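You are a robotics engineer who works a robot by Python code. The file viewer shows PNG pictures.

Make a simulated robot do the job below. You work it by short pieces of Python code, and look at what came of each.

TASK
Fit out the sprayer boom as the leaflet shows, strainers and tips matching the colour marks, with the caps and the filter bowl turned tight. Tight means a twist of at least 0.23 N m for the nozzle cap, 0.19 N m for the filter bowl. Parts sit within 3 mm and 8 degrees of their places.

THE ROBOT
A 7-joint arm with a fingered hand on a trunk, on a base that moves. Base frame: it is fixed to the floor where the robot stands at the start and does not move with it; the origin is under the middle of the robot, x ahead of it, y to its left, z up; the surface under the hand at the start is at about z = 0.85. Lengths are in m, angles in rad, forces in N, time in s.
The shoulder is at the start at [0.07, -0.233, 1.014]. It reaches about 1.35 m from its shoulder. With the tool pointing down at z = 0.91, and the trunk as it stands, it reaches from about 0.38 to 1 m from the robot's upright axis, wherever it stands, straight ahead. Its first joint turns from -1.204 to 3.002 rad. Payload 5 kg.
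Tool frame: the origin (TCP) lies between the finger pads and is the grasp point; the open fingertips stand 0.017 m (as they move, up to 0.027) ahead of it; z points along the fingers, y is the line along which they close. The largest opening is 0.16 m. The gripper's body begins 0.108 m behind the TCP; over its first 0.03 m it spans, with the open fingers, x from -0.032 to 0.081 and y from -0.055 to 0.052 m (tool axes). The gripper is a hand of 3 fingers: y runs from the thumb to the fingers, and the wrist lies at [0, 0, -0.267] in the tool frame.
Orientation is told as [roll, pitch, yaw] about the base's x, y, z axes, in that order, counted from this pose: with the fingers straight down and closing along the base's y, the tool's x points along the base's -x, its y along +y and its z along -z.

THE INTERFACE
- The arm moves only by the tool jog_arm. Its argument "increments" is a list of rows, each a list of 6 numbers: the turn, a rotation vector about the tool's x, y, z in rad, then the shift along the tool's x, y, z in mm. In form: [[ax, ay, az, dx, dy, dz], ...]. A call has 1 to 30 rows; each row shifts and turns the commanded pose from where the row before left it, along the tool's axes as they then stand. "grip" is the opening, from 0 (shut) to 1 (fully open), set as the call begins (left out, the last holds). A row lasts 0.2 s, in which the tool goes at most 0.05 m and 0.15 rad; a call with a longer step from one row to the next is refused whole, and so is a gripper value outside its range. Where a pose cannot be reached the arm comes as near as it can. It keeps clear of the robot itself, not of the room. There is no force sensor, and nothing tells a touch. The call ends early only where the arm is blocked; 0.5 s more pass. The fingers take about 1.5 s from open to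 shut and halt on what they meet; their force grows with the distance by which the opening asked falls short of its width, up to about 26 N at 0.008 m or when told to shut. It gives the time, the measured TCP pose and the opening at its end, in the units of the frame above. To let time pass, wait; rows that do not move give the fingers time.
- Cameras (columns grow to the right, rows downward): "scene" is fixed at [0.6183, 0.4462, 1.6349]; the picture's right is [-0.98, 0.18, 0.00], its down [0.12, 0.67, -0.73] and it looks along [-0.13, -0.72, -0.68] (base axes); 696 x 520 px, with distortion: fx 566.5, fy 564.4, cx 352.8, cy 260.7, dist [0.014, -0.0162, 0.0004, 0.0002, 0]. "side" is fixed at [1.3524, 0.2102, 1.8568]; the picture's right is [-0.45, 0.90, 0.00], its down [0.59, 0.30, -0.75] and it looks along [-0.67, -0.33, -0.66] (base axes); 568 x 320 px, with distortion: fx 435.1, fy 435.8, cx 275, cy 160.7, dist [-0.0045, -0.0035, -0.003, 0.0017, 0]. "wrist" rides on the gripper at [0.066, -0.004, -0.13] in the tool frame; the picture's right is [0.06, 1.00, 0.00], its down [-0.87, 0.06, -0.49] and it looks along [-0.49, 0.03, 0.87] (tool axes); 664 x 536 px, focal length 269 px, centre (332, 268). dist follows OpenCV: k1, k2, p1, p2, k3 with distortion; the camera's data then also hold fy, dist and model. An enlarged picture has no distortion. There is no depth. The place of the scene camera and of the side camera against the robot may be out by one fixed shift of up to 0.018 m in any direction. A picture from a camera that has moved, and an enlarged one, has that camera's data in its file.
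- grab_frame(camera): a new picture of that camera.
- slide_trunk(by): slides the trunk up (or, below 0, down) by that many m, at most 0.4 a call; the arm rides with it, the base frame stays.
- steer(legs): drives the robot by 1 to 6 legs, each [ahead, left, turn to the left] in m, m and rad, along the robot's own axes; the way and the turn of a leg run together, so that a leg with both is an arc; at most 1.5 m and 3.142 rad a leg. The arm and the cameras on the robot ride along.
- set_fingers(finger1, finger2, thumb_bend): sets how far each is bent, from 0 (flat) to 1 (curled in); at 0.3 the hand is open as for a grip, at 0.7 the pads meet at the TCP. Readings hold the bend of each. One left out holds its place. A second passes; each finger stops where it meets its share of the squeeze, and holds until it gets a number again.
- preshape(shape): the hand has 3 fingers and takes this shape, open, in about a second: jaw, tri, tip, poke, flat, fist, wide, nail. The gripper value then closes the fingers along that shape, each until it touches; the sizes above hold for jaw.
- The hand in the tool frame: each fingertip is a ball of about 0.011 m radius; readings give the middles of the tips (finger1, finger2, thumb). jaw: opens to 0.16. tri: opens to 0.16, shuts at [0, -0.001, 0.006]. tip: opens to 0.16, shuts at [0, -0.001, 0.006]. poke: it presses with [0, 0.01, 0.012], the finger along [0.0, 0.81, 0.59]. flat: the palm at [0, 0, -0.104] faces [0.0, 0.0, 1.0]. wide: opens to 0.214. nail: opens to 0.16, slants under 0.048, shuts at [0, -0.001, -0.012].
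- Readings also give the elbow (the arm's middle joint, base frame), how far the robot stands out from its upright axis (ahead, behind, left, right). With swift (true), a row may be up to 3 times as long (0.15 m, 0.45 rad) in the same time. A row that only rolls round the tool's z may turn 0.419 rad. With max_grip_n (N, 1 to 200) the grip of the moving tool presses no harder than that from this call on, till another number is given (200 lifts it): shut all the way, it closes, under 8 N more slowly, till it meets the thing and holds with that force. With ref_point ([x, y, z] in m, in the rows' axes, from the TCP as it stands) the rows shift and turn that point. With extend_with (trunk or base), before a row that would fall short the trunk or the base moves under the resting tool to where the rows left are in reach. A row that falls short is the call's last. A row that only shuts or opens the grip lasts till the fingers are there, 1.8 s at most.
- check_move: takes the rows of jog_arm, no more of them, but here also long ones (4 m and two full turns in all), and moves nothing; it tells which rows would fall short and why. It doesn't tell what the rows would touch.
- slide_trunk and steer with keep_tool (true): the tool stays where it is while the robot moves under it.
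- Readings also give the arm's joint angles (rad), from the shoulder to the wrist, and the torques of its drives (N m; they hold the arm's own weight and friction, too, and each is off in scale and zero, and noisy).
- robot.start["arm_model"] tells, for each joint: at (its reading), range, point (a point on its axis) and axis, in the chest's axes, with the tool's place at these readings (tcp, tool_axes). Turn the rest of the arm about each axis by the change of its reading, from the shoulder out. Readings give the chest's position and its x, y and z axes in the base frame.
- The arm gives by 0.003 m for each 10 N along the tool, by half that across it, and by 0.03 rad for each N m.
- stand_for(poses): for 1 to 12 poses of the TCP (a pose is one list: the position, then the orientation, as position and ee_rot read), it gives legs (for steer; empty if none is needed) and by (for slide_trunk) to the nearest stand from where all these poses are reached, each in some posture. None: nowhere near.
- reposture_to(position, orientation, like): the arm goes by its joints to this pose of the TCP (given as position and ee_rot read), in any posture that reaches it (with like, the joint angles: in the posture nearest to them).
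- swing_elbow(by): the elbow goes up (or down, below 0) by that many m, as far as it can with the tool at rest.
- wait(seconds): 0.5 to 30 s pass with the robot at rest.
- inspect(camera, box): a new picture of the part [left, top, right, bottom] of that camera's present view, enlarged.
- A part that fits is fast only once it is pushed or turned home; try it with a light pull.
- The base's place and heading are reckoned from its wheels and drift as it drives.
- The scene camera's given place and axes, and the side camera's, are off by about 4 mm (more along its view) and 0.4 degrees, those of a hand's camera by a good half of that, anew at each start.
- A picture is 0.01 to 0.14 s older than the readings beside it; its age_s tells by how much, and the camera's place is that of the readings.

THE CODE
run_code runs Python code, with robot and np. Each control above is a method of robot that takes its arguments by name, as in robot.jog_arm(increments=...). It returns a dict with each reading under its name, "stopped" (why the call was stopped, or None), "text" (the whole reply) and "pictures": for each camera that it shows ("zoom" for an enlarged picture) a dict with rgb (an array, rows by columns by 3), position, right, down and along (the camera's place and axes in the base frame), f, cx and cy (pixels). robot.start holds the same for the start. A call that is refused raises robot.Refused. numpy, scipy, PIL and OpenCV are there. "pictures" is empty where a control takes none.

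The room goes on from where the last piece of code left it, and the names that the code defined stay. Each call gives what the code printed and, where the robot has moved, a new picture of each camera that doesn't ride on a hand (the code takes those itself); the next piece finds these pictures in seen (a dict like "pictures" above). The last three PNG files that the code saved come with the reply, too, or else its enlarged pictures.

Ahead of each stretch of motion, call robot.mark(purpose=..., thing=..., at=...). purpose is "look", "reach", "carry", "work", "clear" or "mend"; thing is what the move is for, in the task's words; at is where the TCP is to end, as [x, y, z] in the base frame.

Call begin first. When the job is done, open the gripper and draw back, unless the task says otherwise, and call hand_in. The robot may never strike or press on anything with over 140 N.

Request:
begin()

```text
The code runs in /workdir/runs/start0.
time_s: 0.0
position: [0.4663, -0.6522, 1.1604]
ee_rot: [0.002, 0.002, 0.001]
width: 0.1598
shape: jaw
bend: [0.3, 0.3, 0.3]
fingertips: [[0.0149, 0.0904, 0.0065], [-0.0145, 0.0899, 0.0073], [-0.0002, -0.0927, 0.0043]]
joint angles: [0.162, 2.557, -0.122, 1.758, -1.463, 0.969, 0.093]
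joint torques: [13.97, 45.23, 8.05, -14.55, 0.05, 0.09, 0.25]
elbow: [0.0274, -0.5483, 1.4849]
trunk travel left (down, up): [-0.404, 0.536]
robot x, y, heading: [-0.0026, 0.0036, -0.0]
stands out: [0.511, 0.28, 0.28, 0.758]
chest position: [0.0019, -0.0061, 1.0141]
chest axes: [[1.0, 0.0, -0.0017], [0.0, 1.0, 0.0051], [0.0017, -0.0051, 1.0]]
at 0 s; pictures: scene, side
```

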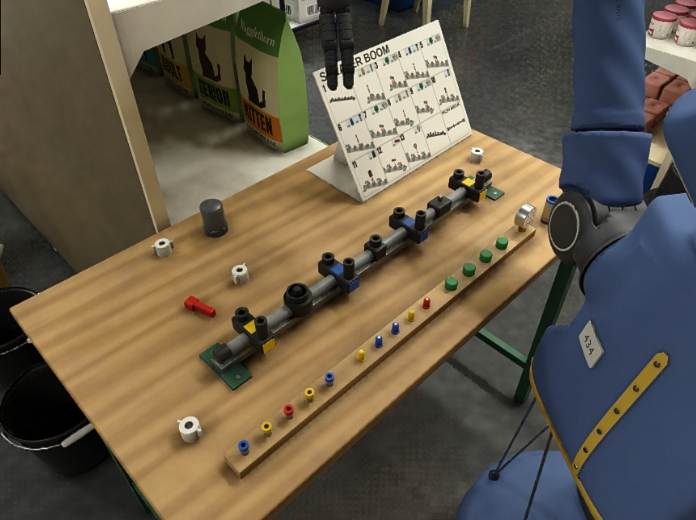

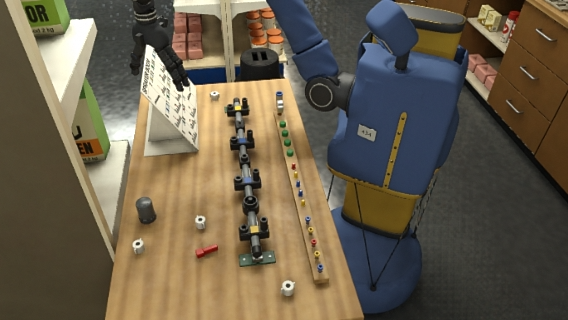

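```python
import numpy as np, cv2
from PIL import Image
print(robot.start.keys())
print(robot.start['arm_model'])
def save(p,name):
    Image.fromarray(np.asarray(p['rgb']).astype(np.uint8)).save(name)
r=robot.inspect(camera='scene',box=[305,10,480,205])
print(r['text'])
z=r['pictures']['zoom']; print({k:v for k,v in z.items() if k!='rgb'}, z['rgb'].shape)
save(z,'leaf.png')
```

```text
dict_keys(['stopped', 'text', 'time_s', 'position', 'ee_rot', 'width', 'shape', 'bend', 'fingertips', 'joint angles', 'joint torques', 'elbow', 'trunk travel left (down, up)', 'robot x, y, heading', 'stands out', 'chest position', 'chest axes', 'pictures', 'arm_model'])
{'at': [0.16179, 2.55743, -0.12252, 1.75755, -1.46171, 0.96848, 0.09163], 'range': [[-1.15192, 2.96706], [-0.40143, 2.56563], [-2.56563, 2.56563], [0.03491, 2.51327], [-1.46608, 1.46608], [-2.00713, 2.00713], [-3.00197, 3.00197]], 'point': [[0.0683, -0.1401, 0.0014], [0.0683, -0.228, 0.0018], [0.0454, -0.3203, 0.1409], [0.0294, -0.5393, 0.4692], [0.4548, -0.5595, 0.4752], [0.462, -0.6373, 0.4225], [0.4621, -0.6378, 0.3675]], 'axis': [[0.0, -1.0, 0.0051], [-0.9867, -0.0008, -0.1627], [-0.1357, -0.5473, 0.8258], [0.0316, 0.8307, 0.5558], [0.0505, -0.5567, 0.8292], [0.9957, 0.0922, 0.0013], [0.0021, -0.0091, -1.0]], 'slides': [False, False, False, False, False, False, False], 'tcp': [0.4626, -0.6397, 0.1558], 'tool_axes': [[-1.0, -0.0007, -0.0021], [-0.0006, 1.0, -0.0091], [0.0021, -0.0091, -1.0]]}
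2.65 times; it has an f, cx and cy of its own
{'position': array([0.6183, 0.4462, 1.6349]), 'right': array([-0.9843,  0.1765,  0.    ]), 'down': array([ 0.1206,  0.6725, -0.7302]), 'along': array([-0.1289, -0.7187, -0.6832]), 'f': 1499.6, 'cx': 242.9, 'cy': 665.0, 'age_s': 0.059} (517, 696, 3)
at 0 s; pictures: leaf.png
```

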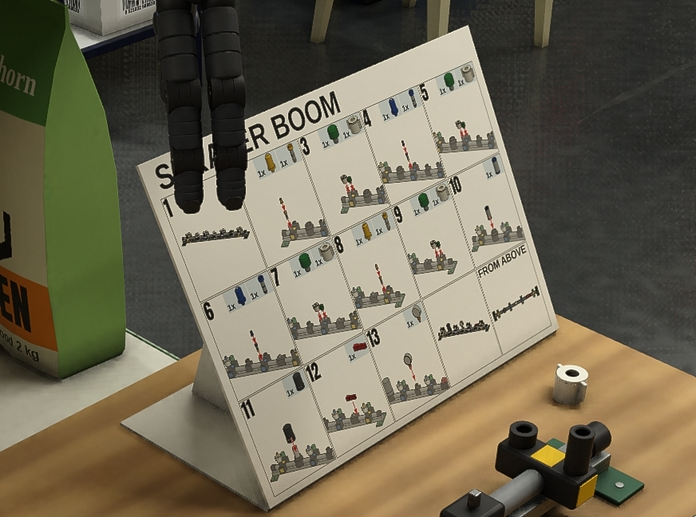

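```python
def zoom(cam,box,name=None):
    r=robot.inspect(camera=cam,box=box)
    z=r['pictures']['zoom']
    if name: save(z,name)
    return z
zoom('scene',[325,55,405,115],'a.png')
zoom('scene',[385,25,465,85],'b.png')
zoom('scene',[335,100,415,160],'c.png')
```

```text
at 0 s; pictures: a.png, b.png, c.png
```

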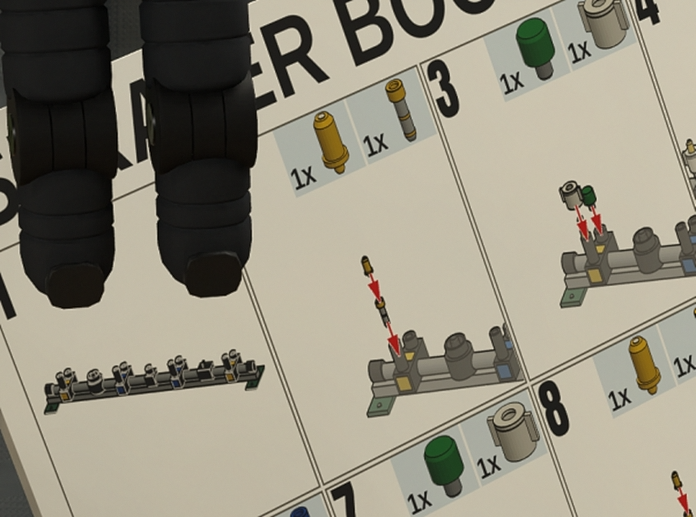

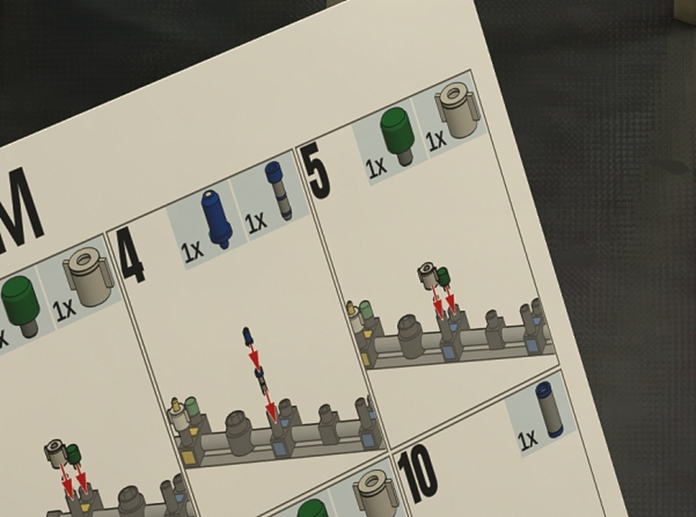

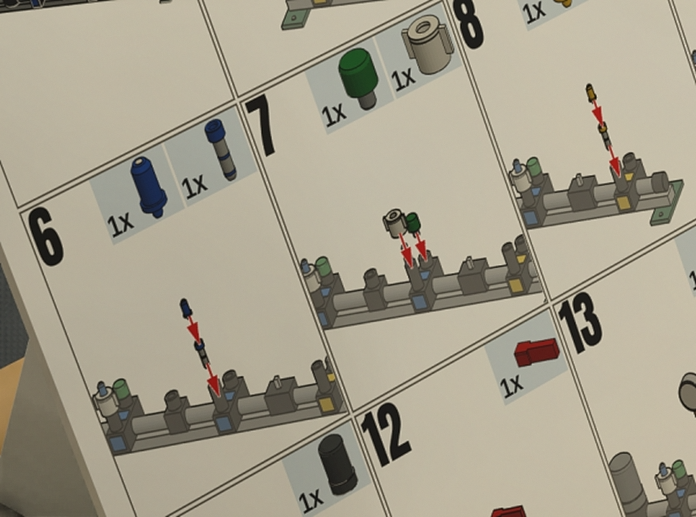

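```python
zoom('scene',[400,60,480,120],'a.png')
zoom('scene',[345,140,425,200],'b.png')
zoom('scene',[405,100,485,160],'c.png')
```

```text
at 0 s; pictures: a.png, b.png, c.png
```

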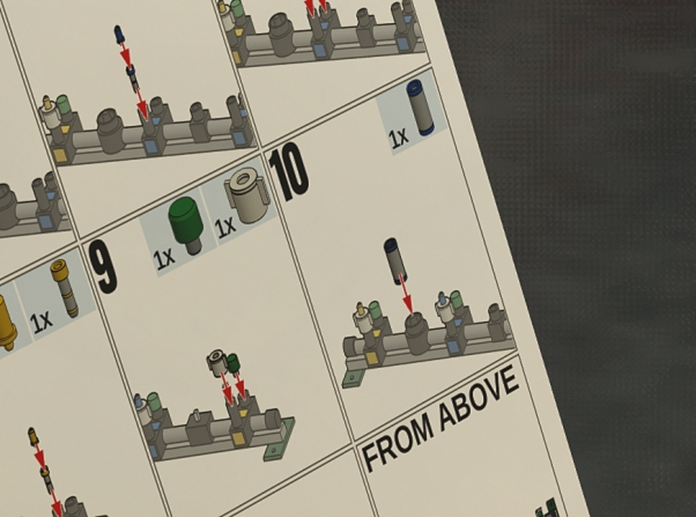

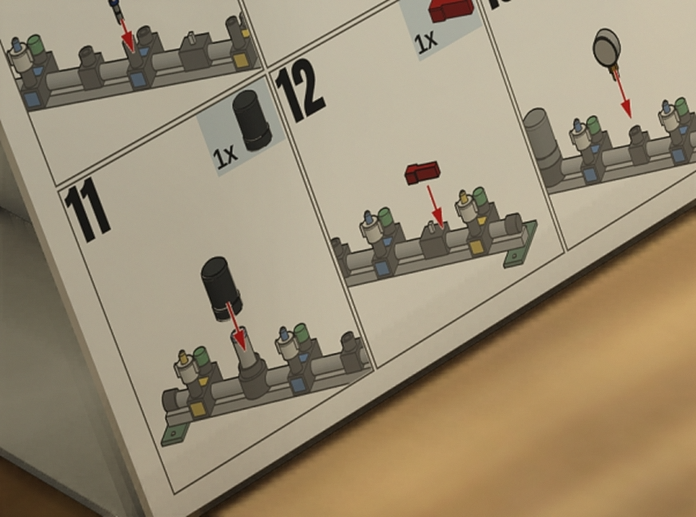

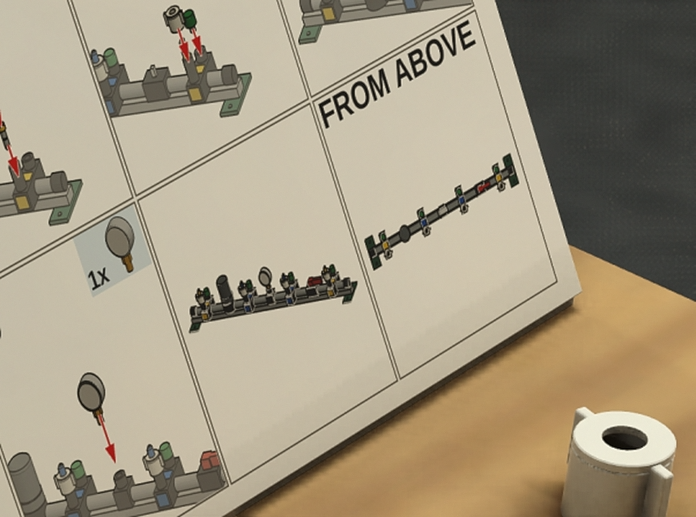

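```python
zoom('scene',[170,270,330,400],'a.png')
zoom('scene',[290,190,450,310],'b.png')
zoom('scene',[420,135,570,250],'c.png')
```

```text
at 0 s; pictures: a.png, b.png, c.png
```

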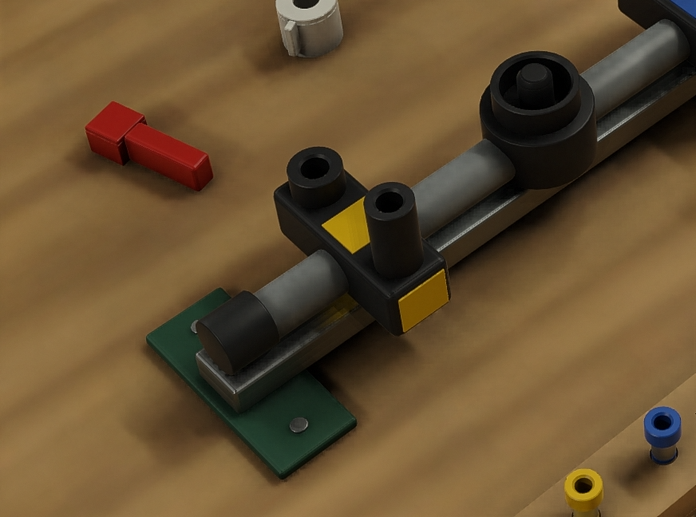

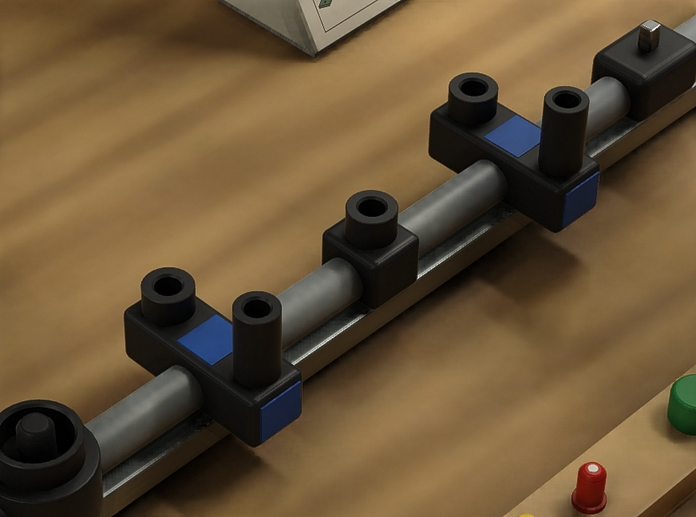

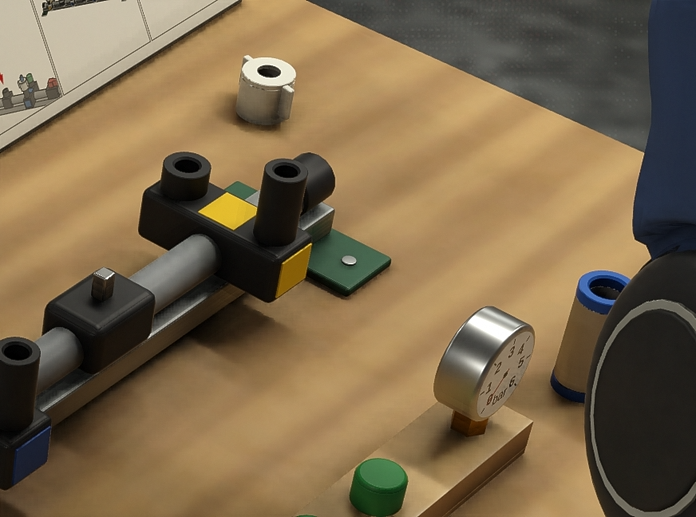

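```python
zoom('scene',[215,360,350,480],'a.png')
zoom('scene',[340,275,460,375],'b.png')
zoom('scene',[140,185,270,325],'c.png')
```

```text
at 0 s; pictures: a.png, b.png, c.png
```

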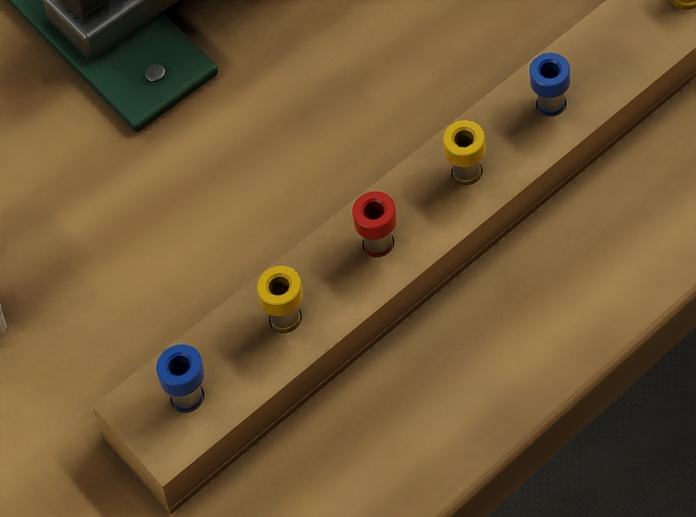

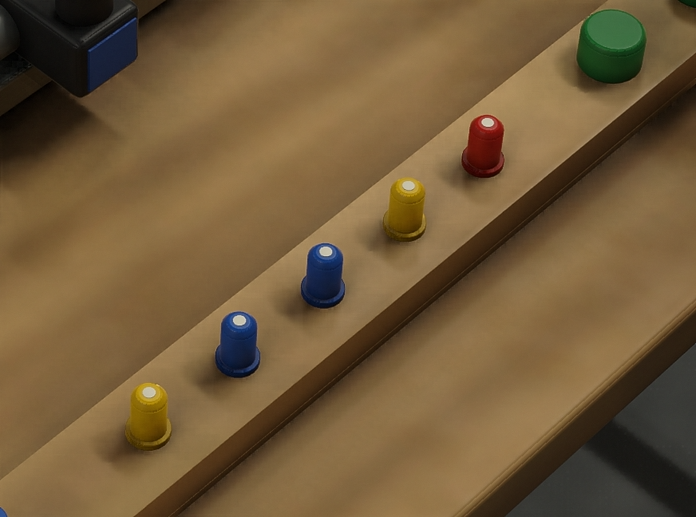

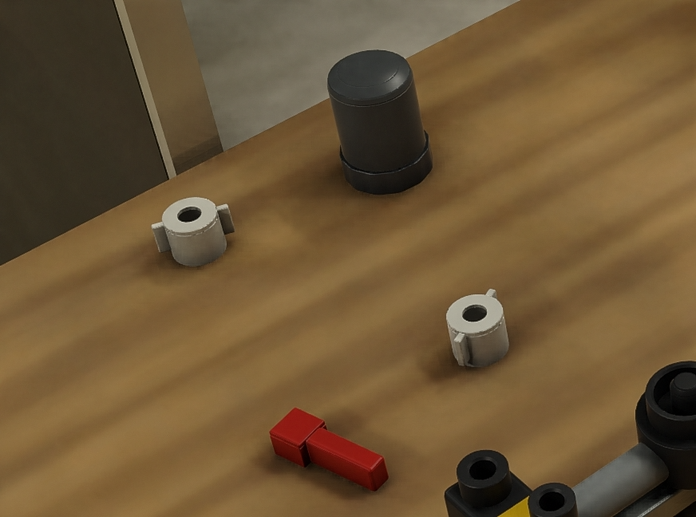

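```python
zoom('side',[190,80,310,170],'a.png')
zoom('side',[180,170,340,300],'b.png')
r=robot.grab_frame(camera='wrist'); w=r['pictures']['wrist']; save(w,'c.png')
print({k:v for k,v in w.items() if k!='rgb'})
for c in ['scene','side']:
    print({k:v for k,v in robot.start['pictures'][c].items() if k!='rgb'})
```

```text
{'position': array([ 0.4016, -0.6539,  1.2907]), 'right': array([-0.062 ,  0.9981,  0.0011]), 'down': array([0.87  , 0.0535, 0.4901]), 'along': array([ 0.4892,  0.0314, -0.8717]), 'f': 269.3, 'cx': 332.0, 'cy': 268.0, 'age_s': 0.02}
{'position': array([0.6183, 0.4462, 1.6349]), 'right': array([-0.9843,  0.1765,  0.    ]), 'down': array([ 0.1206,  0.6725, -0.7302]), 'along': array([-0.1289, -0.7187, -0.6832]), 'f': 566.5, 'cx': 352.8, 'cy': 260.7, 'fy': 564.4, 'dist': array([ 0.014 , -0.0162,  0.0004,  0.0002,  0.    ]), 'model': 'radial', 'age_s': 0.059}
{'position': array([1.3524, 0.2102, 1.8568]), 'right': array([-0.4461,  0.895 ,  0.    ]), 'down': array([ 0.594 ,  0.2961, -0.748 ]), 'along': array([-0.6694, -0.3337, -0.6637]), 'f': 435.1, 'cx': 275.0, 'cy': 160.7, 'fy': 435.8, 'dist': array([-0.0045, -0.0035, -0.003 ,  0.0017,  0.    ]), 'model': 'radial', 'age_s': 0.067}
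at 0 s; pictures: a.png, b.png, c.png
```

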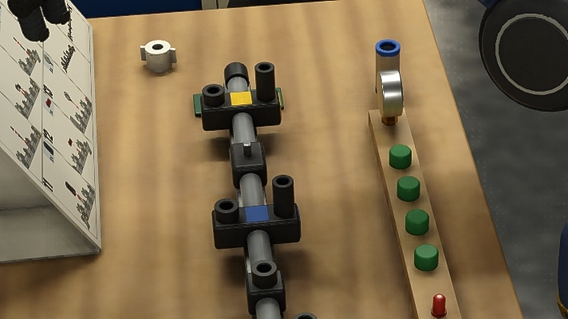

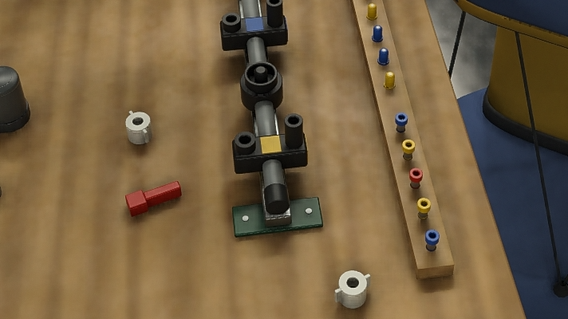

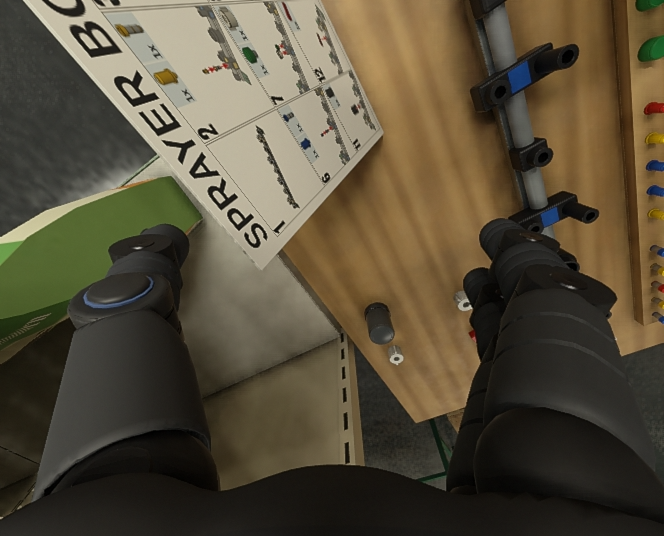

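```python
from scipy.spatial.transform import Rotation as Rot
from scipy.optimize import least_squares
S0=robot.start['pictures']
def camR(p): return np.array([p['right'],p['down'],p['along']],float)
def Kof(p): return np.array([[p['f'],0,p['cx']],[0,p.get('fy',p['f']),p['cy']],[0,0,1.]])
def ray(p,uv):
    uv=np.array(uv,float).reshape(1,1,2)
    d=p.get('dist',None)
    n=cv2.undistortPoints(uv,Kof(p),None if d is None else np.array(d,float)).ravel()
    v=camR(p).T@np.array([n[0],n[1],1.]); return np.array(p['position'],float),v/np.linalg.norm(v)
def proj(p,X):
    X=np.atleast_2d(np.array(X,float))
    Xc=(X-p['position'])@camR(p).T
    d=p.get('dist',None)
    uv,_=cv2.projectPoints(Xc,np.zeros(3),np.zeros(3),Kof(p),np.zeros(5) if d is None else np.array(d,float))
    return uv.reshape(-1,2).squeeze()
def onz(p,uv,z):
    o,v=ray(p,uv); return o+v*(z-o[2])/v[2]
def tri(rays):
    A=np.zeros((3,3));b=np.zeros(3)
    for o,v in rays:
        M=np.eye(3)-np.outer(v,v);A+=M;b+=M@o
    X=np.linalg.solve(A,b)
    return X,[float(np.linalg.norm(np.cross(X-o,v))) for o,v in rays]
np.set_printoptions(precision=4,suppress=True)
pts={'cap1':((190,424),(288,284)),'cap2':((240,268),(200,219)),'cap3':((162,242),(138,243)),'cap4':((477,151),(214,93)),
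'noz1':((260,317),(262.5,220)),'plug1':((242,309),(249,226)),'noz4':((481,173),(245.5,99.5)),'noz3':((420,212.5),(249.5,131)),
'strb1':((243,443),(320.5,266)),'bowl':((211,205),(144,203)),'filt':((552,199),(279,93))}
for k,(a,b) in pts.items():
    print(k,*tri([ray(S0['scene'],a),ray(S0['side'],b)]))
for uv in [(10,310),(470,128),(165,520),(560,170),(560,262),(262,520)]:
    print(uv,onz(S0['scene'],uv,0.85))
```

```text
cap1 [ 0.7778 -0.0395  0.8787] [0.000750572603153846, 0.0007505726031538419]
cap2 [ 0.6939 -0.3665  0.8774] [0.0016493166289236034, 0.0016493166289233807]
cap3 [ 0.8463 -0.472   0.8775] [0.001090848060587918, 0.0010908480605880653]
cap4 [ 0.1004 -0.6944  0.8745] [0.0012651944668711991, 0.0012651944668713416]
noz1 [ 0.6603 -0.1751  0.9401] [0.003410065881849322, 0.0034100658818494787]
plug1 [ 0.6895 -0.2025  0.9332] [0.004846060338734417, 0.004846060338734665]
noz4 [ 0.1695 -0.5037  0.9429] [0.0008261176616941603, 0.0008261176616941372]
noz3 [ 0.333  -0.3956  0.943 ] [0.00014854206835764261, 0.00014854206835771303]
strb1 [0.6999 0.0168 0.8954] [0.0020246083580152856, 0.00202460835801539]
bowl [ 0.7426 -0.5254  0.9169] [0.0016963294990111912, 0.0016963294990111743]
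filt [ 0.0335 -0.4295  0.9123] [0.0009625234948619587, 0.0009625234948620205]
(10, 310) [ 1.1183 -0.3598  0.85  ]
(470, 128) [ 0.0651 -0.8426  0.85  ]
(165, 520) [0.8124 0.0844 0.85  ]
(560, 170) [-0.0855 -0.6107  0.85  ]
(560, 262) [ 0.059  -0.3019  0.85  ]
(262, 520) [0.6829 0.1077 0.85  ]
at 0 s; pictures: none, as the robot has not moved
```

```python
def mosaic(cam,box,S=6):
    # undistorted high-res picture of a box, built from enlarged tiles
    base=S0[cam]; H,W=base['rgb'].shape[:2]
    tw,th=W/S,H/S
    f=base['f']*S
    x0,y0,x1,y1=box
    out=np.zeros((int((y1-y0)*S),int((x1-x0)*S),3),np.uint8)
    P=dict(position=base['position'],right=base['right'],down=base['down'],along=base['along'],f=f,cx=(base['cx']-x0)*S,cy=(base['cy']-y0)*S)
    for y in np.arange(y0-2,y1,th-8):
        for x in np.arange(x0-2,x1,tw-8):
            xx=int(min(max(x,0),W-tw-1));yy=int(min(max(y,0),H-th-1))
            z=zoom(cam,[xx,yy,xx+int(tw),yy+int(th)])
            s=f/z['f']
            A=np.array([[s,0,P['cx']-s*z['cx']],[0,s,P['cy']-s*z['cy']]])
            im=cv2.warpAffine(np.asarray(z['rgb']),A,(out.shape[1],out.shape[0]),flags=cv2.INTER_CUBIC)
            m=cv2.warpAffine(np.ones(z['rgb'].shape[:2],np.uint8),A,(out.shape[1],out.shape[0]),flags=cv2.INTER_NEAREST)
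            m=cv2.erode(m,np.ones((5,5),np.uint8))>0
            out[m]=im[m]
    P['rgb']=out
    return P
import time
t=time.time()
M0=mosaic('scene',[130,10,580,490]); print(time.time()-t)
M1=mosaic('side',[115,0,345,310]); print(time.time()-t)
import pickle; pickle.dump((M0,M1),open('mos.pkl','wb'))
Image.fromarray(M0['rgb']).resize((900,960)).save('a.png')
Image.fromarray(M1['rgb']).resize((690,930)).save('b.png')
z=zoom('wrist',[430,190,630,350],'c.png')
print(robot.grab_frame(camera='side')['text'])
```

```text
56.39789628982544
72.16410779953003
taken
at 0 s; pictures: a.png, b.png, c.png
```

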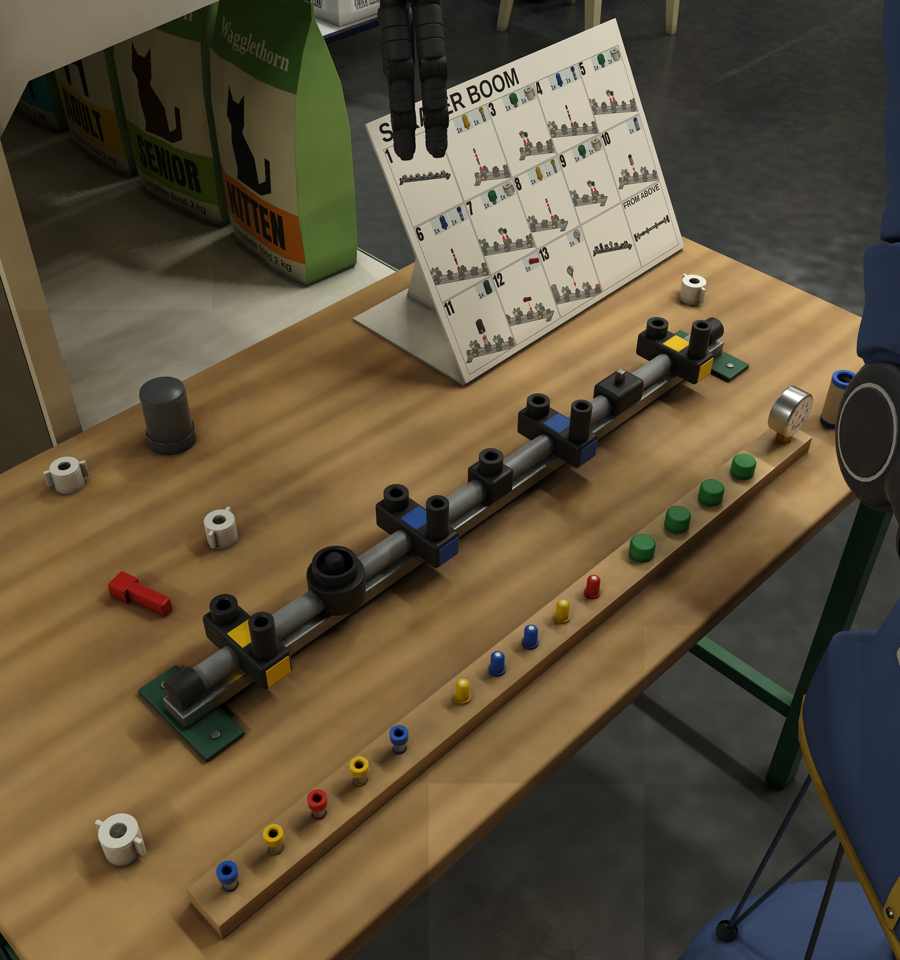

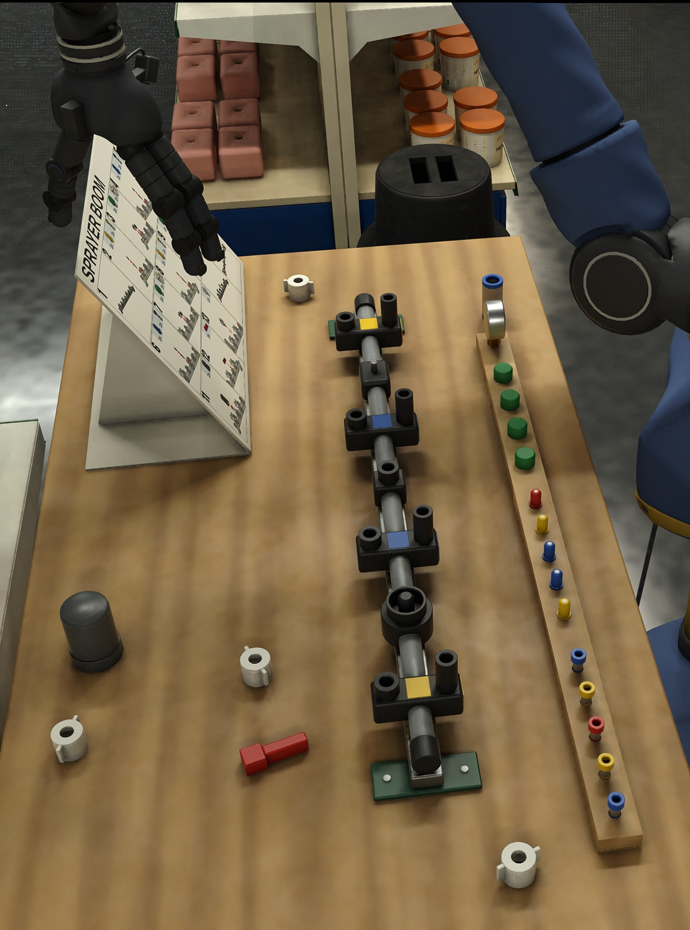

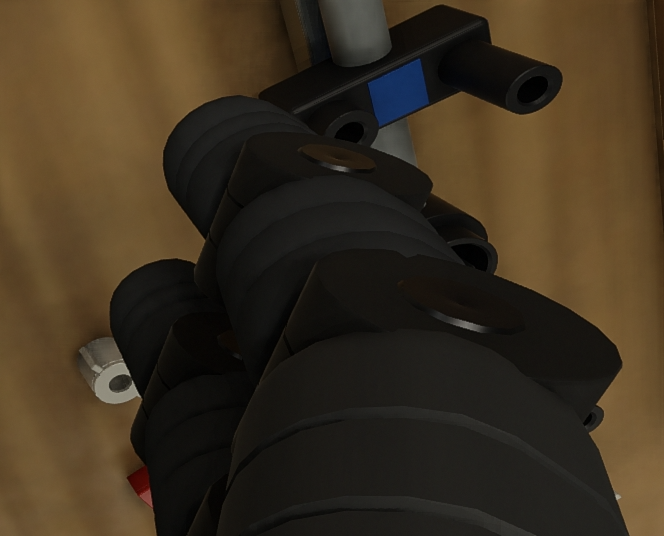

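```python
src=np.float32([[366,124],[615,18],[682,250],[465,383]])*3
dst=np.float32([[0,0],[2100,0],[2100,1500],[0,1500]])
Hh=cv2.getPerspectiveTransform(src,dst)
L=cv2.warpPerspective(M0['rgb'],Hh,(2100,1500),flags=cv2.INTER_CUBIC)
Image.fromarray(L[1020:1480,420:1300]).resize((1320,690),Image.LANCZOS).save('a.png')
Image.fromarray(L[1020:1480,1240:2100]).resize((1290,690),Image.LANCZOS).save('b.png')
Image.fromarray(L).resize((1400,1000),Image.LANCZOS).save('c.png')
```

```text
at 0 s; pictures: a.png, b.png, c.png
```

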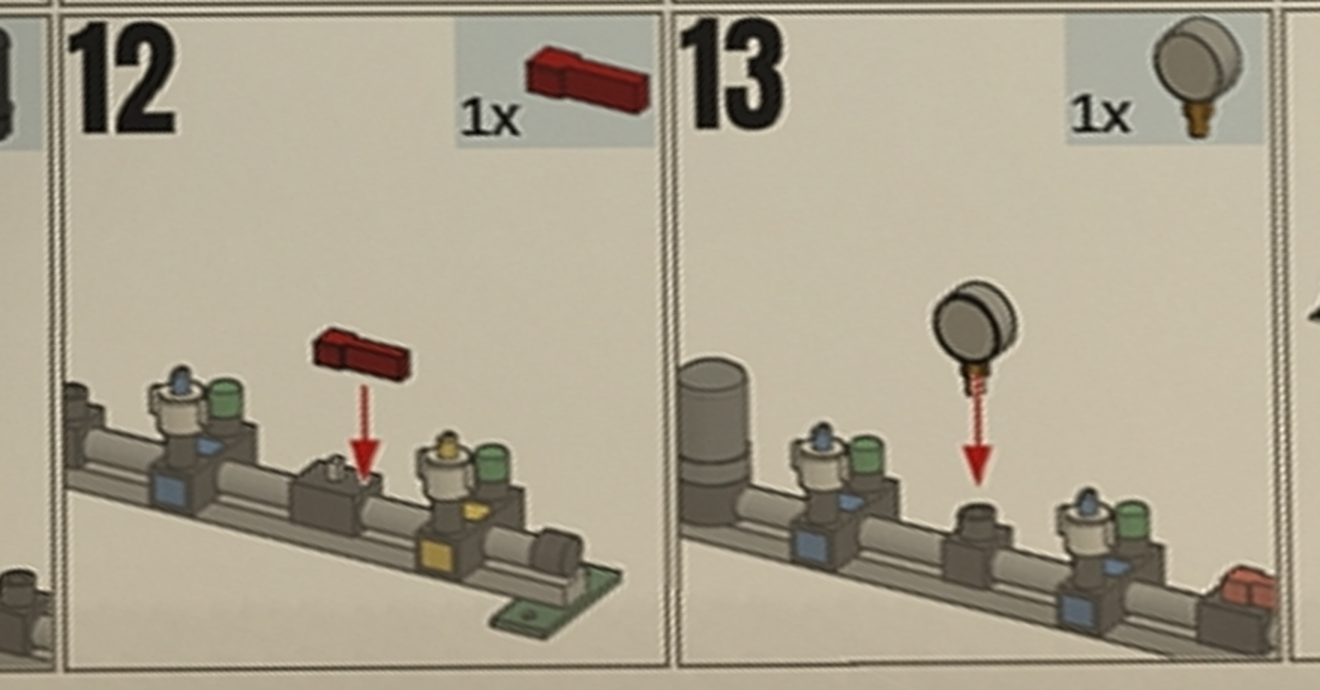

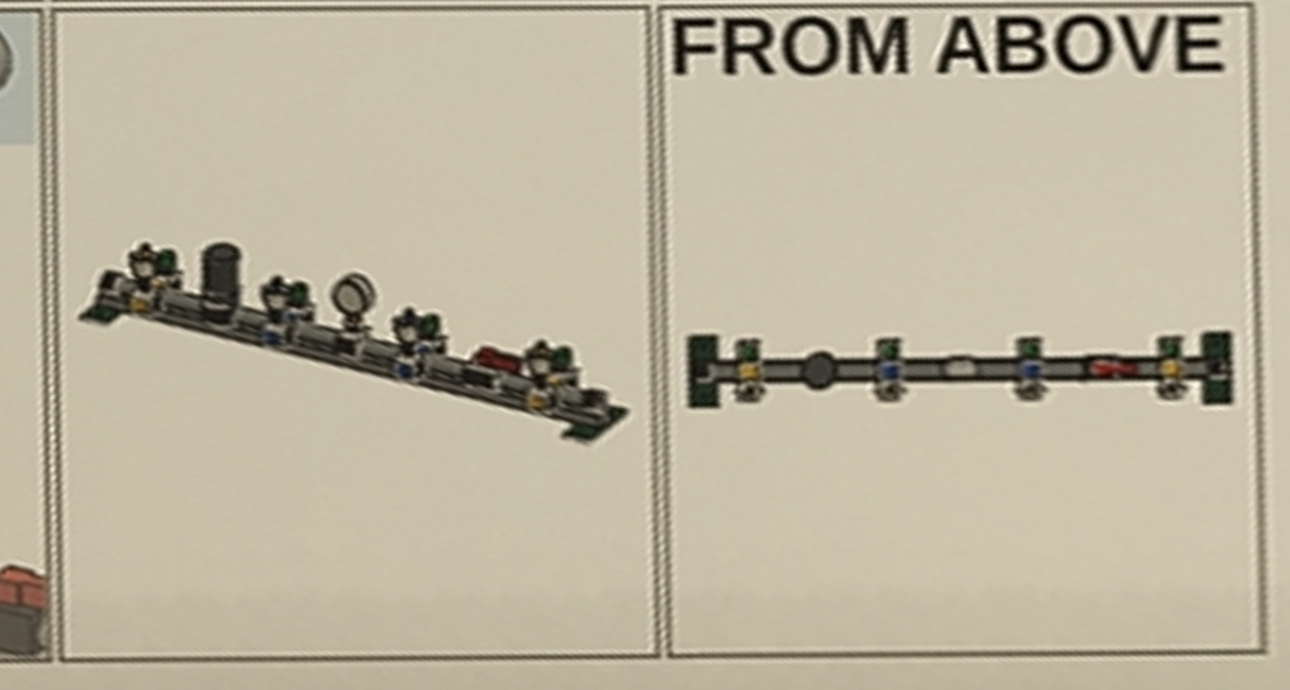

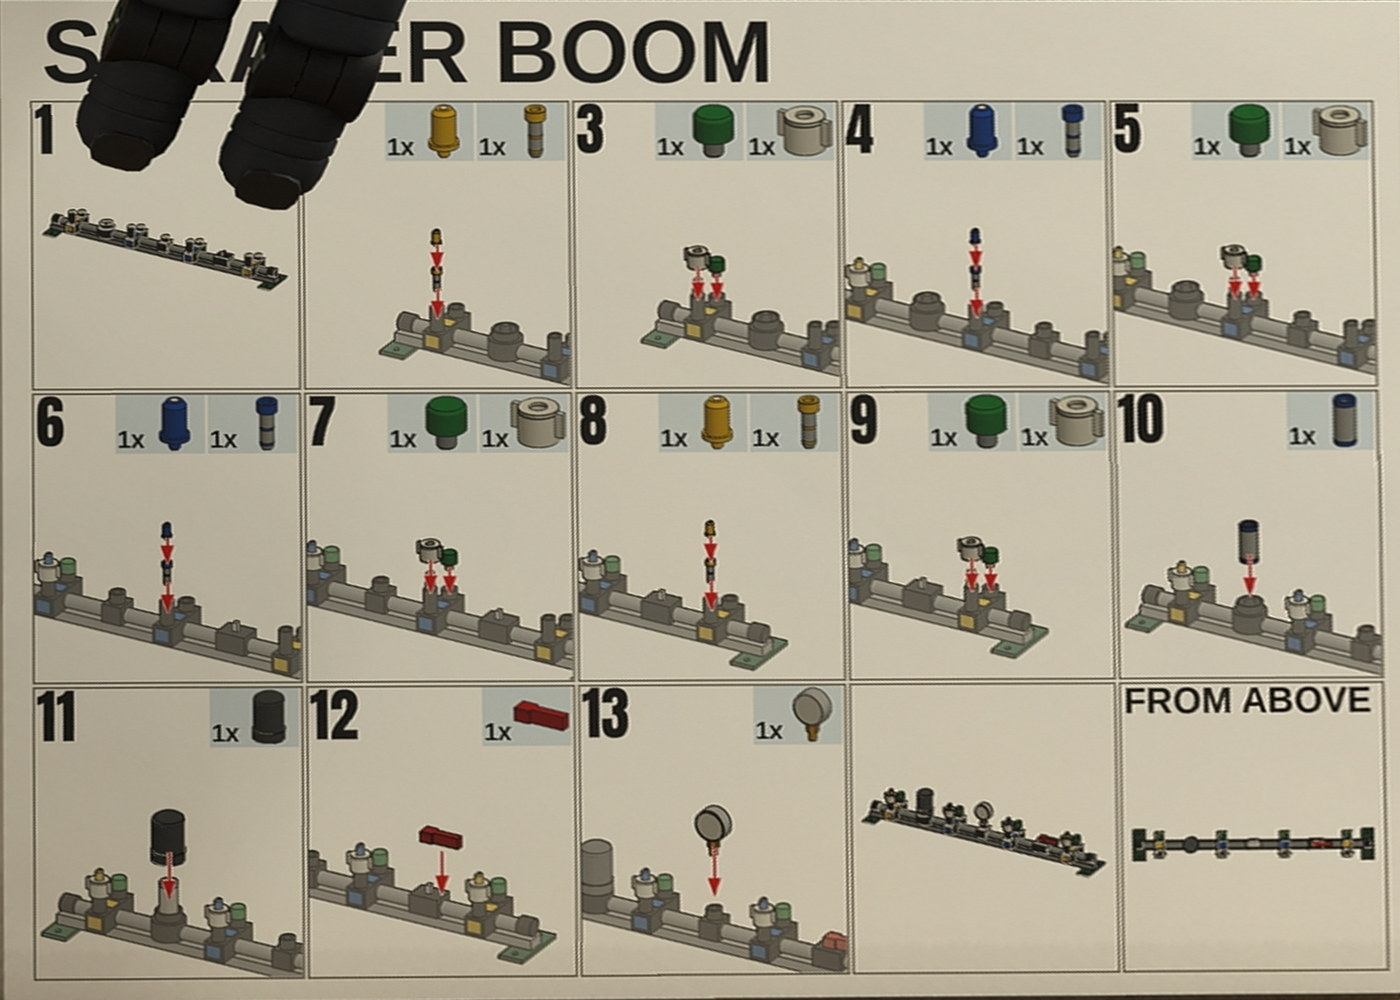

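```python
F={ # scene(1/3), side(1/2)
'n1':((261,621),(447,657)),'n2':((437,502),(423,511)),'n3':((581,405),(404,394)),'n4':((702,326),(389,297)),
'p1':((223,602),(386,680)),'p2':((395,492),(369,533)),'p3':((538,400),(357,414)),'p4':((657,323),(345,316)),
'gs':((491,455),(388,467)),
's1':((227,869),(616,799)),'s2':((273,832),(605,760)),'s3':((317,797),(596,723)),'s4':((359,764),(587,688)),'s5':((399,732),(578,654)),
't1':((462,682),(564,601)),'t2':((497,654),(557,572)),'t3':((531,628),(549,544)),'t4':((563,602),(542,517)),'t5':((594,578),(536,491)),
'c1':((118,830),(518,856)),'c2':((219,520),(255,659)),'c3':((64,466),(68,733)),'c4':((693,281),(298,282)),
'fe':((843,377),(492,280)),'w1':((215,734),(464,769)),'w2':((730,365),(402,324)),
'g1':((642,542),(525,454)),'g2':((678,513),(517,424)),'g3':((711,487),(510,395)),'g4':((743,461),(503,368))}
X={}
for k,(a,b) in F.items():
    X[k],e=tri([ray(M0,np.array(a)*3+1),ray(M1,np.array(b)*2+.5)]); print(k,X[k],round(e[0]*1000,1))
def crop(P,uv,h=60,s=3):
    u,v=uv
    A=np.array([[s,0,h*s-s*u],[0,s,h*s-s*v]],float)
    return cv2.warpAffine(np.asarray(P['rgb']),A,(2*h*s,2*h*s),flags=cv2.INTER_CUBIC)
def sheet(ims,n,name,gamma=0.7):
    h,w=ims[0].shape[:2]
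    while len(ims)%n: ims.append(np.zeros_like(ims[0]))
    im=np.vstack([np.hstack(ims[i:i+n]) for i in range(0,len(ims),n)])
    im=(255*(im/255.)**gamma).astype(np.uint8)
    Image.fromarray(im).save(name)
ks=['n1','p1','gs','s2','t1','c1','g1','fe']
sheet([crop(M0,np.array(F[k][0])*3+[1,25],85,2) for k in ks],4,'a.png')
sheet([crop(M1,np.array(F[k][1])*2+[0,15],56,3) for k in ks],4,'b.png')
```

```text
n1 [ 0.6587 -0.1696  0.9413] 0.7
n2 [ 0.4952 -0.2827  0.9415] 0.5
n3 [ 0.3316 -0.3956  0.9413] 0.4
n4 [ 0.166  -0.5086  0.94  ] 0.8
p1 [ 0.6905 -0.2173  0.9177] 1.0
p2 [ 0.5269 -0.33    0.9164] 0.1
p3 [ 0.3626 -0.4412  0.9173] 0.1
p4 [ 0.1981 -0.5556  0.9164] 1.0
gs [ 0.4284 -0.3631  0.9185] 0.5
s1 [0.6994 0.0168 0.8926] 1.5
s2 [ 0.6651 -0.0074  0.8921] 1.2
s3 [ 0.6307 -0.0306  0.8927] 1.3
s4 [ 0.5962 -0.0541  0.8924] 1.2
s5 [ 0.5615 -0.0781  0.8925] 0.9
t1 [ 0.5033 -0.1183  0.8923] 0.6
t2 [ 0.4691 -0.1413  0.8927] 0.8
t3 [ 0.4339 -0.166   0.891 ] 0.4
t4 [ 0.3995 -0.1898  0.8914] 0.4
t5 [ 0.3649 -0.2126  0.8919] 0.1
c1 [ 0.7799 -0.0393  0.8766] 1.1
c2 [ 0.6947 -0.365   0.8746] 0.6
c3 [ 0.8472 -0.4714  0.8744] 1.5
c4 [ 0.1028 -0.6913  0.8746] 0.6
fe [ 0.034  -0.4289  0.9125] 0.3
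w1 [ 0.7081 -0.1278  0.8574] 0.9
w2 [ 0.1186 -0.5203  0.8699] 2.4
g1 [ 0.3071 -0.253   0.8867] 0.5
g2 [ 0.2614 -0.2848  0.8864] 0.6
g3 [ 0.2174 -0.3146  0.8875] 0.5
g4 [ 0.1726 -0.3456  0.8878] 0.5
at 0 s; pictures: a.png, b.png
```

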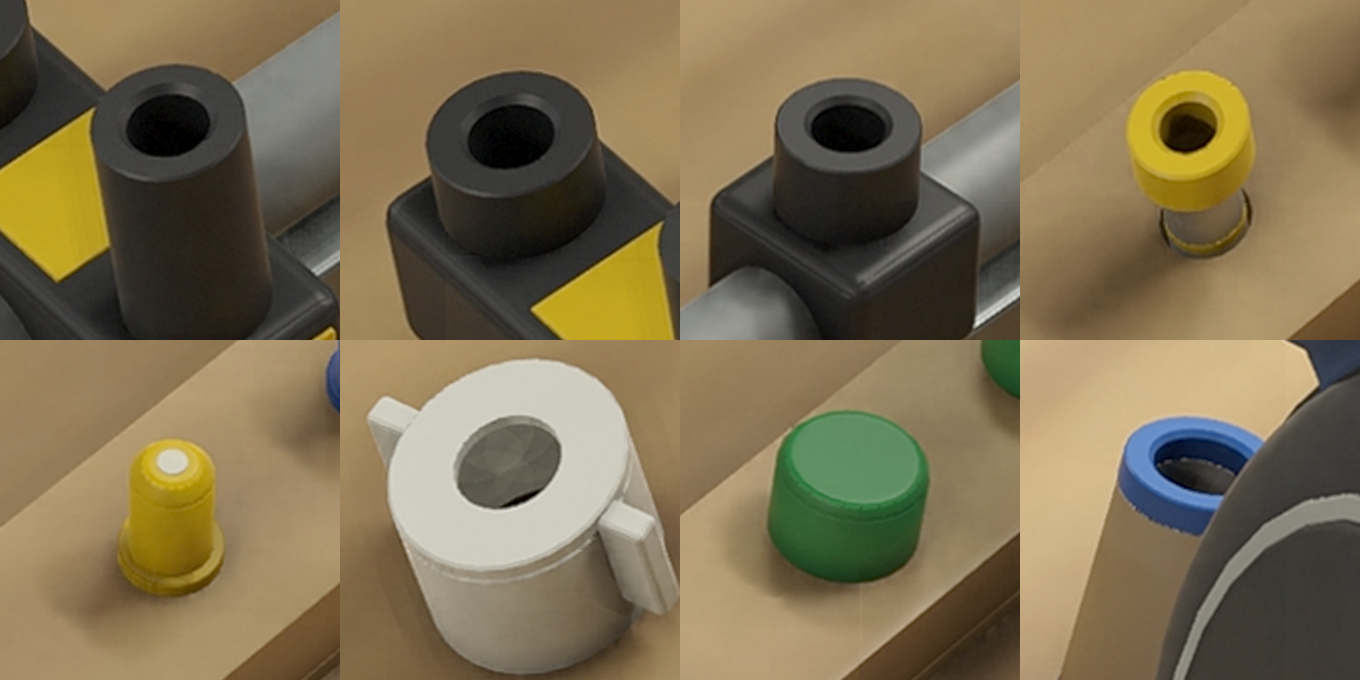

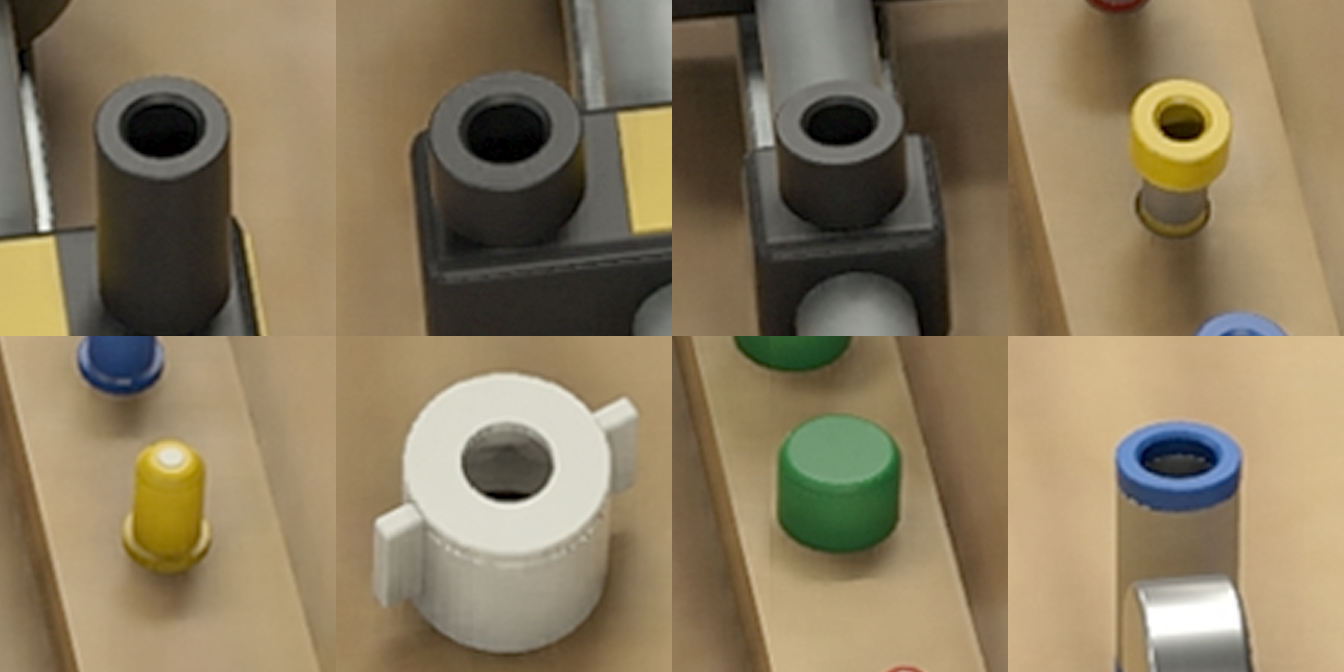

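```python
from scipy.ndimage import map_coordinates, gaussian_filter
from scipy.optimize import minimize
def fproj(P,X):
    Xc=(np.atleast_2d(X)-P['position'])@camR(P).T
    return np.c_[P['f']*Xc[:,0]/Xc[:,2]+P['cx'],P['f']*Xc[:,1]/Xc[:,2]+P['cy']]
def circ(C,r,n=90,a0=0,a1=2*np.pi,R=np.eye(3)):
    a=np.linspace(a0,a1,n,endpoint=False); return np.array(C)+r*np.c_[np.cos(a),np.sin(a),0*a]@R.T
class Patch:
    def __init__(s,P,C,half,sig=1.0):
        uv=fproj(P,C)[0]; d=np.dot(np.array(C)-P['position'],P['along']); h=int(half*P['f']/d)+8
        s.o=np.round(uv).astype(int)-h; s.P=P; s.mm=P['f']/d/1000
        A=np.array([[1,0,-s.o[0]],[0,1,-s.o[1]]],float)
        s.im=cv2.warpAffine(np.asarray(P['rgb']),A,(2*h,2*h),borderMode=cv2.BORDER_REPLICATE)
        g=np.sqrt(s.im.astype(float)+2)
        s.gx=[gaussian_filter(g[...,c],sig,order=(0,1)) for c in range(3)]
        s.gy=[gaussian_filter(g[...,c],sig,order=(1,0)) for c in range(3)]
    def score(s,C,r,pol=0,a0=0,a1=2*np.pi,R=np.eye(3)):
        uv=fproj(s.P,circ(C,r,90,a0,a1,R))-s.o
        t=np.gradient(uv,axis=0); n=np.c_[t[:,1],-t[:,0]]; n/=np.linalg.norm(n,axis=1)[:,None]
        n*=np.sign(((uv-(fproj(s.P,C)[0]-s.o))*n).sum(1))[:,None]
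        g=np.array([map_coordinates(s.gx[c],uv.T[::-1],order=1)*n[:,0]+map_coordinates(s.gy[c],uv.T[::-1],order=1)*n[:,1] for c in range(3)])
        v=np.sqrt((g**2).sum(0)) if pol==0 else np.maximum(pol*g.sum(0)/1.7,0)
        return np.mean(np.sqrt(v+1e-3))
def fitc(P,C,rs,pols=None,search=0.002,free_r=True,step=0.0005,sig=1.0,dz=None):
    # horizontal concentric circles; shifts the centre in the plane z=const
    C=np.array(C,float); pols=pols or [0]*len(rs); dz=dz or [0]*len(rs)
    pa=Patch(P,C,max(rs)+search+0.003+max(np.abs(dz)),sig)
    def f(p):
        rr=p[2:]/1000 if len(p)>2 else rs
        return -sum(pa.score(C+[p[0]/1000,p[1]/1000,d],r,po) for r,po,d in zip(rr,pols,dz))
    g=np.arange(-search,search+1e-6,step)*1000
    b=min(((f(np.array([a,c])),a,c) for a in g for c in g))
    p=np.array(b[1:]); 
    if free_r: p=np.r_[p,np.array(rs)*1000]
    o=minimize(f,p,method='Nelder-Mead',options=dict(initial_simplex=np.vstack([p,p+0.25*np.eye(len(p))]),xatol=.01,fatol=1e-5))
    return C+[o.x[0]/1000,o.x[1]/1000,0],(o.x[2:]/1000 if free_r else rs),-o.fun
def draw(P,C,circs,half=0.02,size=300,extra=None):
    uv=fproj(P,C)[0]; d=np.dot(np.array(C)-P['position'],P['along']); s=size/2/(half*P['f']/d)
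    A=np.array([[s,0,size/2-s*uv[0]],[0,s,size/2-s*uv[1]]],float)
    im=cv2.warpAffine(np.asarray(P['rgb']),A,(size,size),flags=cv2.INTER_CUBIC)
    for cc in circs:
        q=fproj(P,circ(cc[0],cc[1],36) if len(cc)==2 else cc[0])*s+A[:,2]
        for p in q: cv2.circle(im,(int(p[0]*16),int(p[1]*16)),14,(255,0,255),-1,cv2.LINE_AA,4)
    return im
spec={'n':([0.0105,0.0057],[0,1]),'p':([0.012,0.006],[0,1]),'G':([0.0115,0.0058],[0,1]),'s':([0.0075,0.0036],[0,1]),'t':([0.002],[-1]),'c':([0.0155,0.0068],[0,1]),'g':([0.0098],[0]),'f':([0.0085],[0])}
OBS={}; ims0=[];ims1=[]
for k in F:
    if k[0]=='w' or k=='fe': continue
    rs,po=spec['G' if k=='gs' else k[0]]
    out=[]
    for P,ims in((M0,ims0),(M1,ims1)):
        C,r,sc=fitc(P,X[k],rs,po); out.append((C,r)); ims.append(draw(P,C,[(C,x) for x in r],0.018,200))
    OBS[k]=[fproj(M0,out[0][0])[0],fproj(M1,out[1][0])[0]]
    Y,e=tri([ray(M0,OBS[k][0]),ray(M1,OBS[k][1])])
    print(k,Y,round(e[0]*1000,2),np.round(out[0][1]*1000,2),np.round(out[1][1]*1000,2))
sheet(ims0,7,'a.png');sheet(ims1,7,'b.png')
```

```text
n1 [ 0.6589 -0.1705  0.9405] 0.37 [10.41  5.57] [10.21  6.57]
n2 [ 0.4948 -0.2834  0.9406] 0.16 [10.44  5.53] [10.19  6.51]
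n3 [ 0.3305 -0.3968  0.9403] 0.62 [10.52  5.54] [10.2   6.34]
n4 [ 0.166  -0.5103  0.9397] 0.69 [10.49  5.43] [10.26  6.16]
p1 [ 0.6906 -0.2172  0.9155] 0.59 [11.89  6.05] [11.38  6.18]
p2 [ 0.5262 -0.3302  0.916 ] 0.1 [11.95  6.04] [11.66  6.98]
p3 [ 0.3619 -0.4431  0.916 ] 0.45 [11.97  6.  ] [11.87  6.86]
p4 [ 0.1975 -0.5563  0.9158] 0.61 [11.96  5.92] [11.85  6.57]
gs [ 0.4284 -0.3635  0.9181] 0.38 [12.02  6.03] [11.88  6.96]
s1 [0.6997 0.017  0.8929] 1.01 [7.43 3.49] [7.09 3.68]
s2 [ 0.6653 -0.0067  0.893 ] 0.85 [7.32 3.48] [7.25 3.62]
s3 [ 0.6308 -0.0303  0.8934] 0.64 [7.46 3.5 ] [7.05 4.18]
s4 [ 0.5963 -0.0541  0.8931] 0.63 [7.33 3.48] [7.22 3.61]
s5 [ 0.5619 -0.0776  0.8936] 0.41 [7.44 3.49] [7.07 4.02]
t1 [ 0.503  -0.1181  0.8933] 0.26 [2.07] [2.42]
t2 [ 0.4686 -0.1418  0.8929] 0.28 [2.12] [2.27]
t3 [ 0.4342 -0.1656  0.8928] 0.22 [2.15] [2.18]
t4 [ 0.3996 -0.1893  0.893 ] 0.02 [2.06] [2.32]
t5 [ 0.3652 -0.2131  0.8924] 0.06 [2.14] [2.17]
c1 [ 0.7802 -0.039   0.8769] 1.16 [14.64  6.49] [14.65  6.46]
c2 [ 0.6948 -0.3652  0.8756] 0.51 [14.72  6.47] [14.73  6.48]
c3 [ 0.8473 -0.473   0.8747] 0.68 [14.75  6.47] [14.67  6.41]
c4 [ 0.1008 -0.6927  0.8753] 0.35 [14.65  6.37] [14.66  6.22]
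g1 [ 0.3058 -0.254   0.8874] 0.18 [10.25] [9.97]
g2 [ 0.2605 -0.2852  0.8874] 0.12 [10.22] [10.56]
g3 [ 0.2154 -0.3162  0.8874] 0.25 [10.26] [10.5]
g4 [ 0.1701 -0.3473  0.8873] 0.29 [10.31] [10.64]
at 0 s; pictures: a.png, b.png
```

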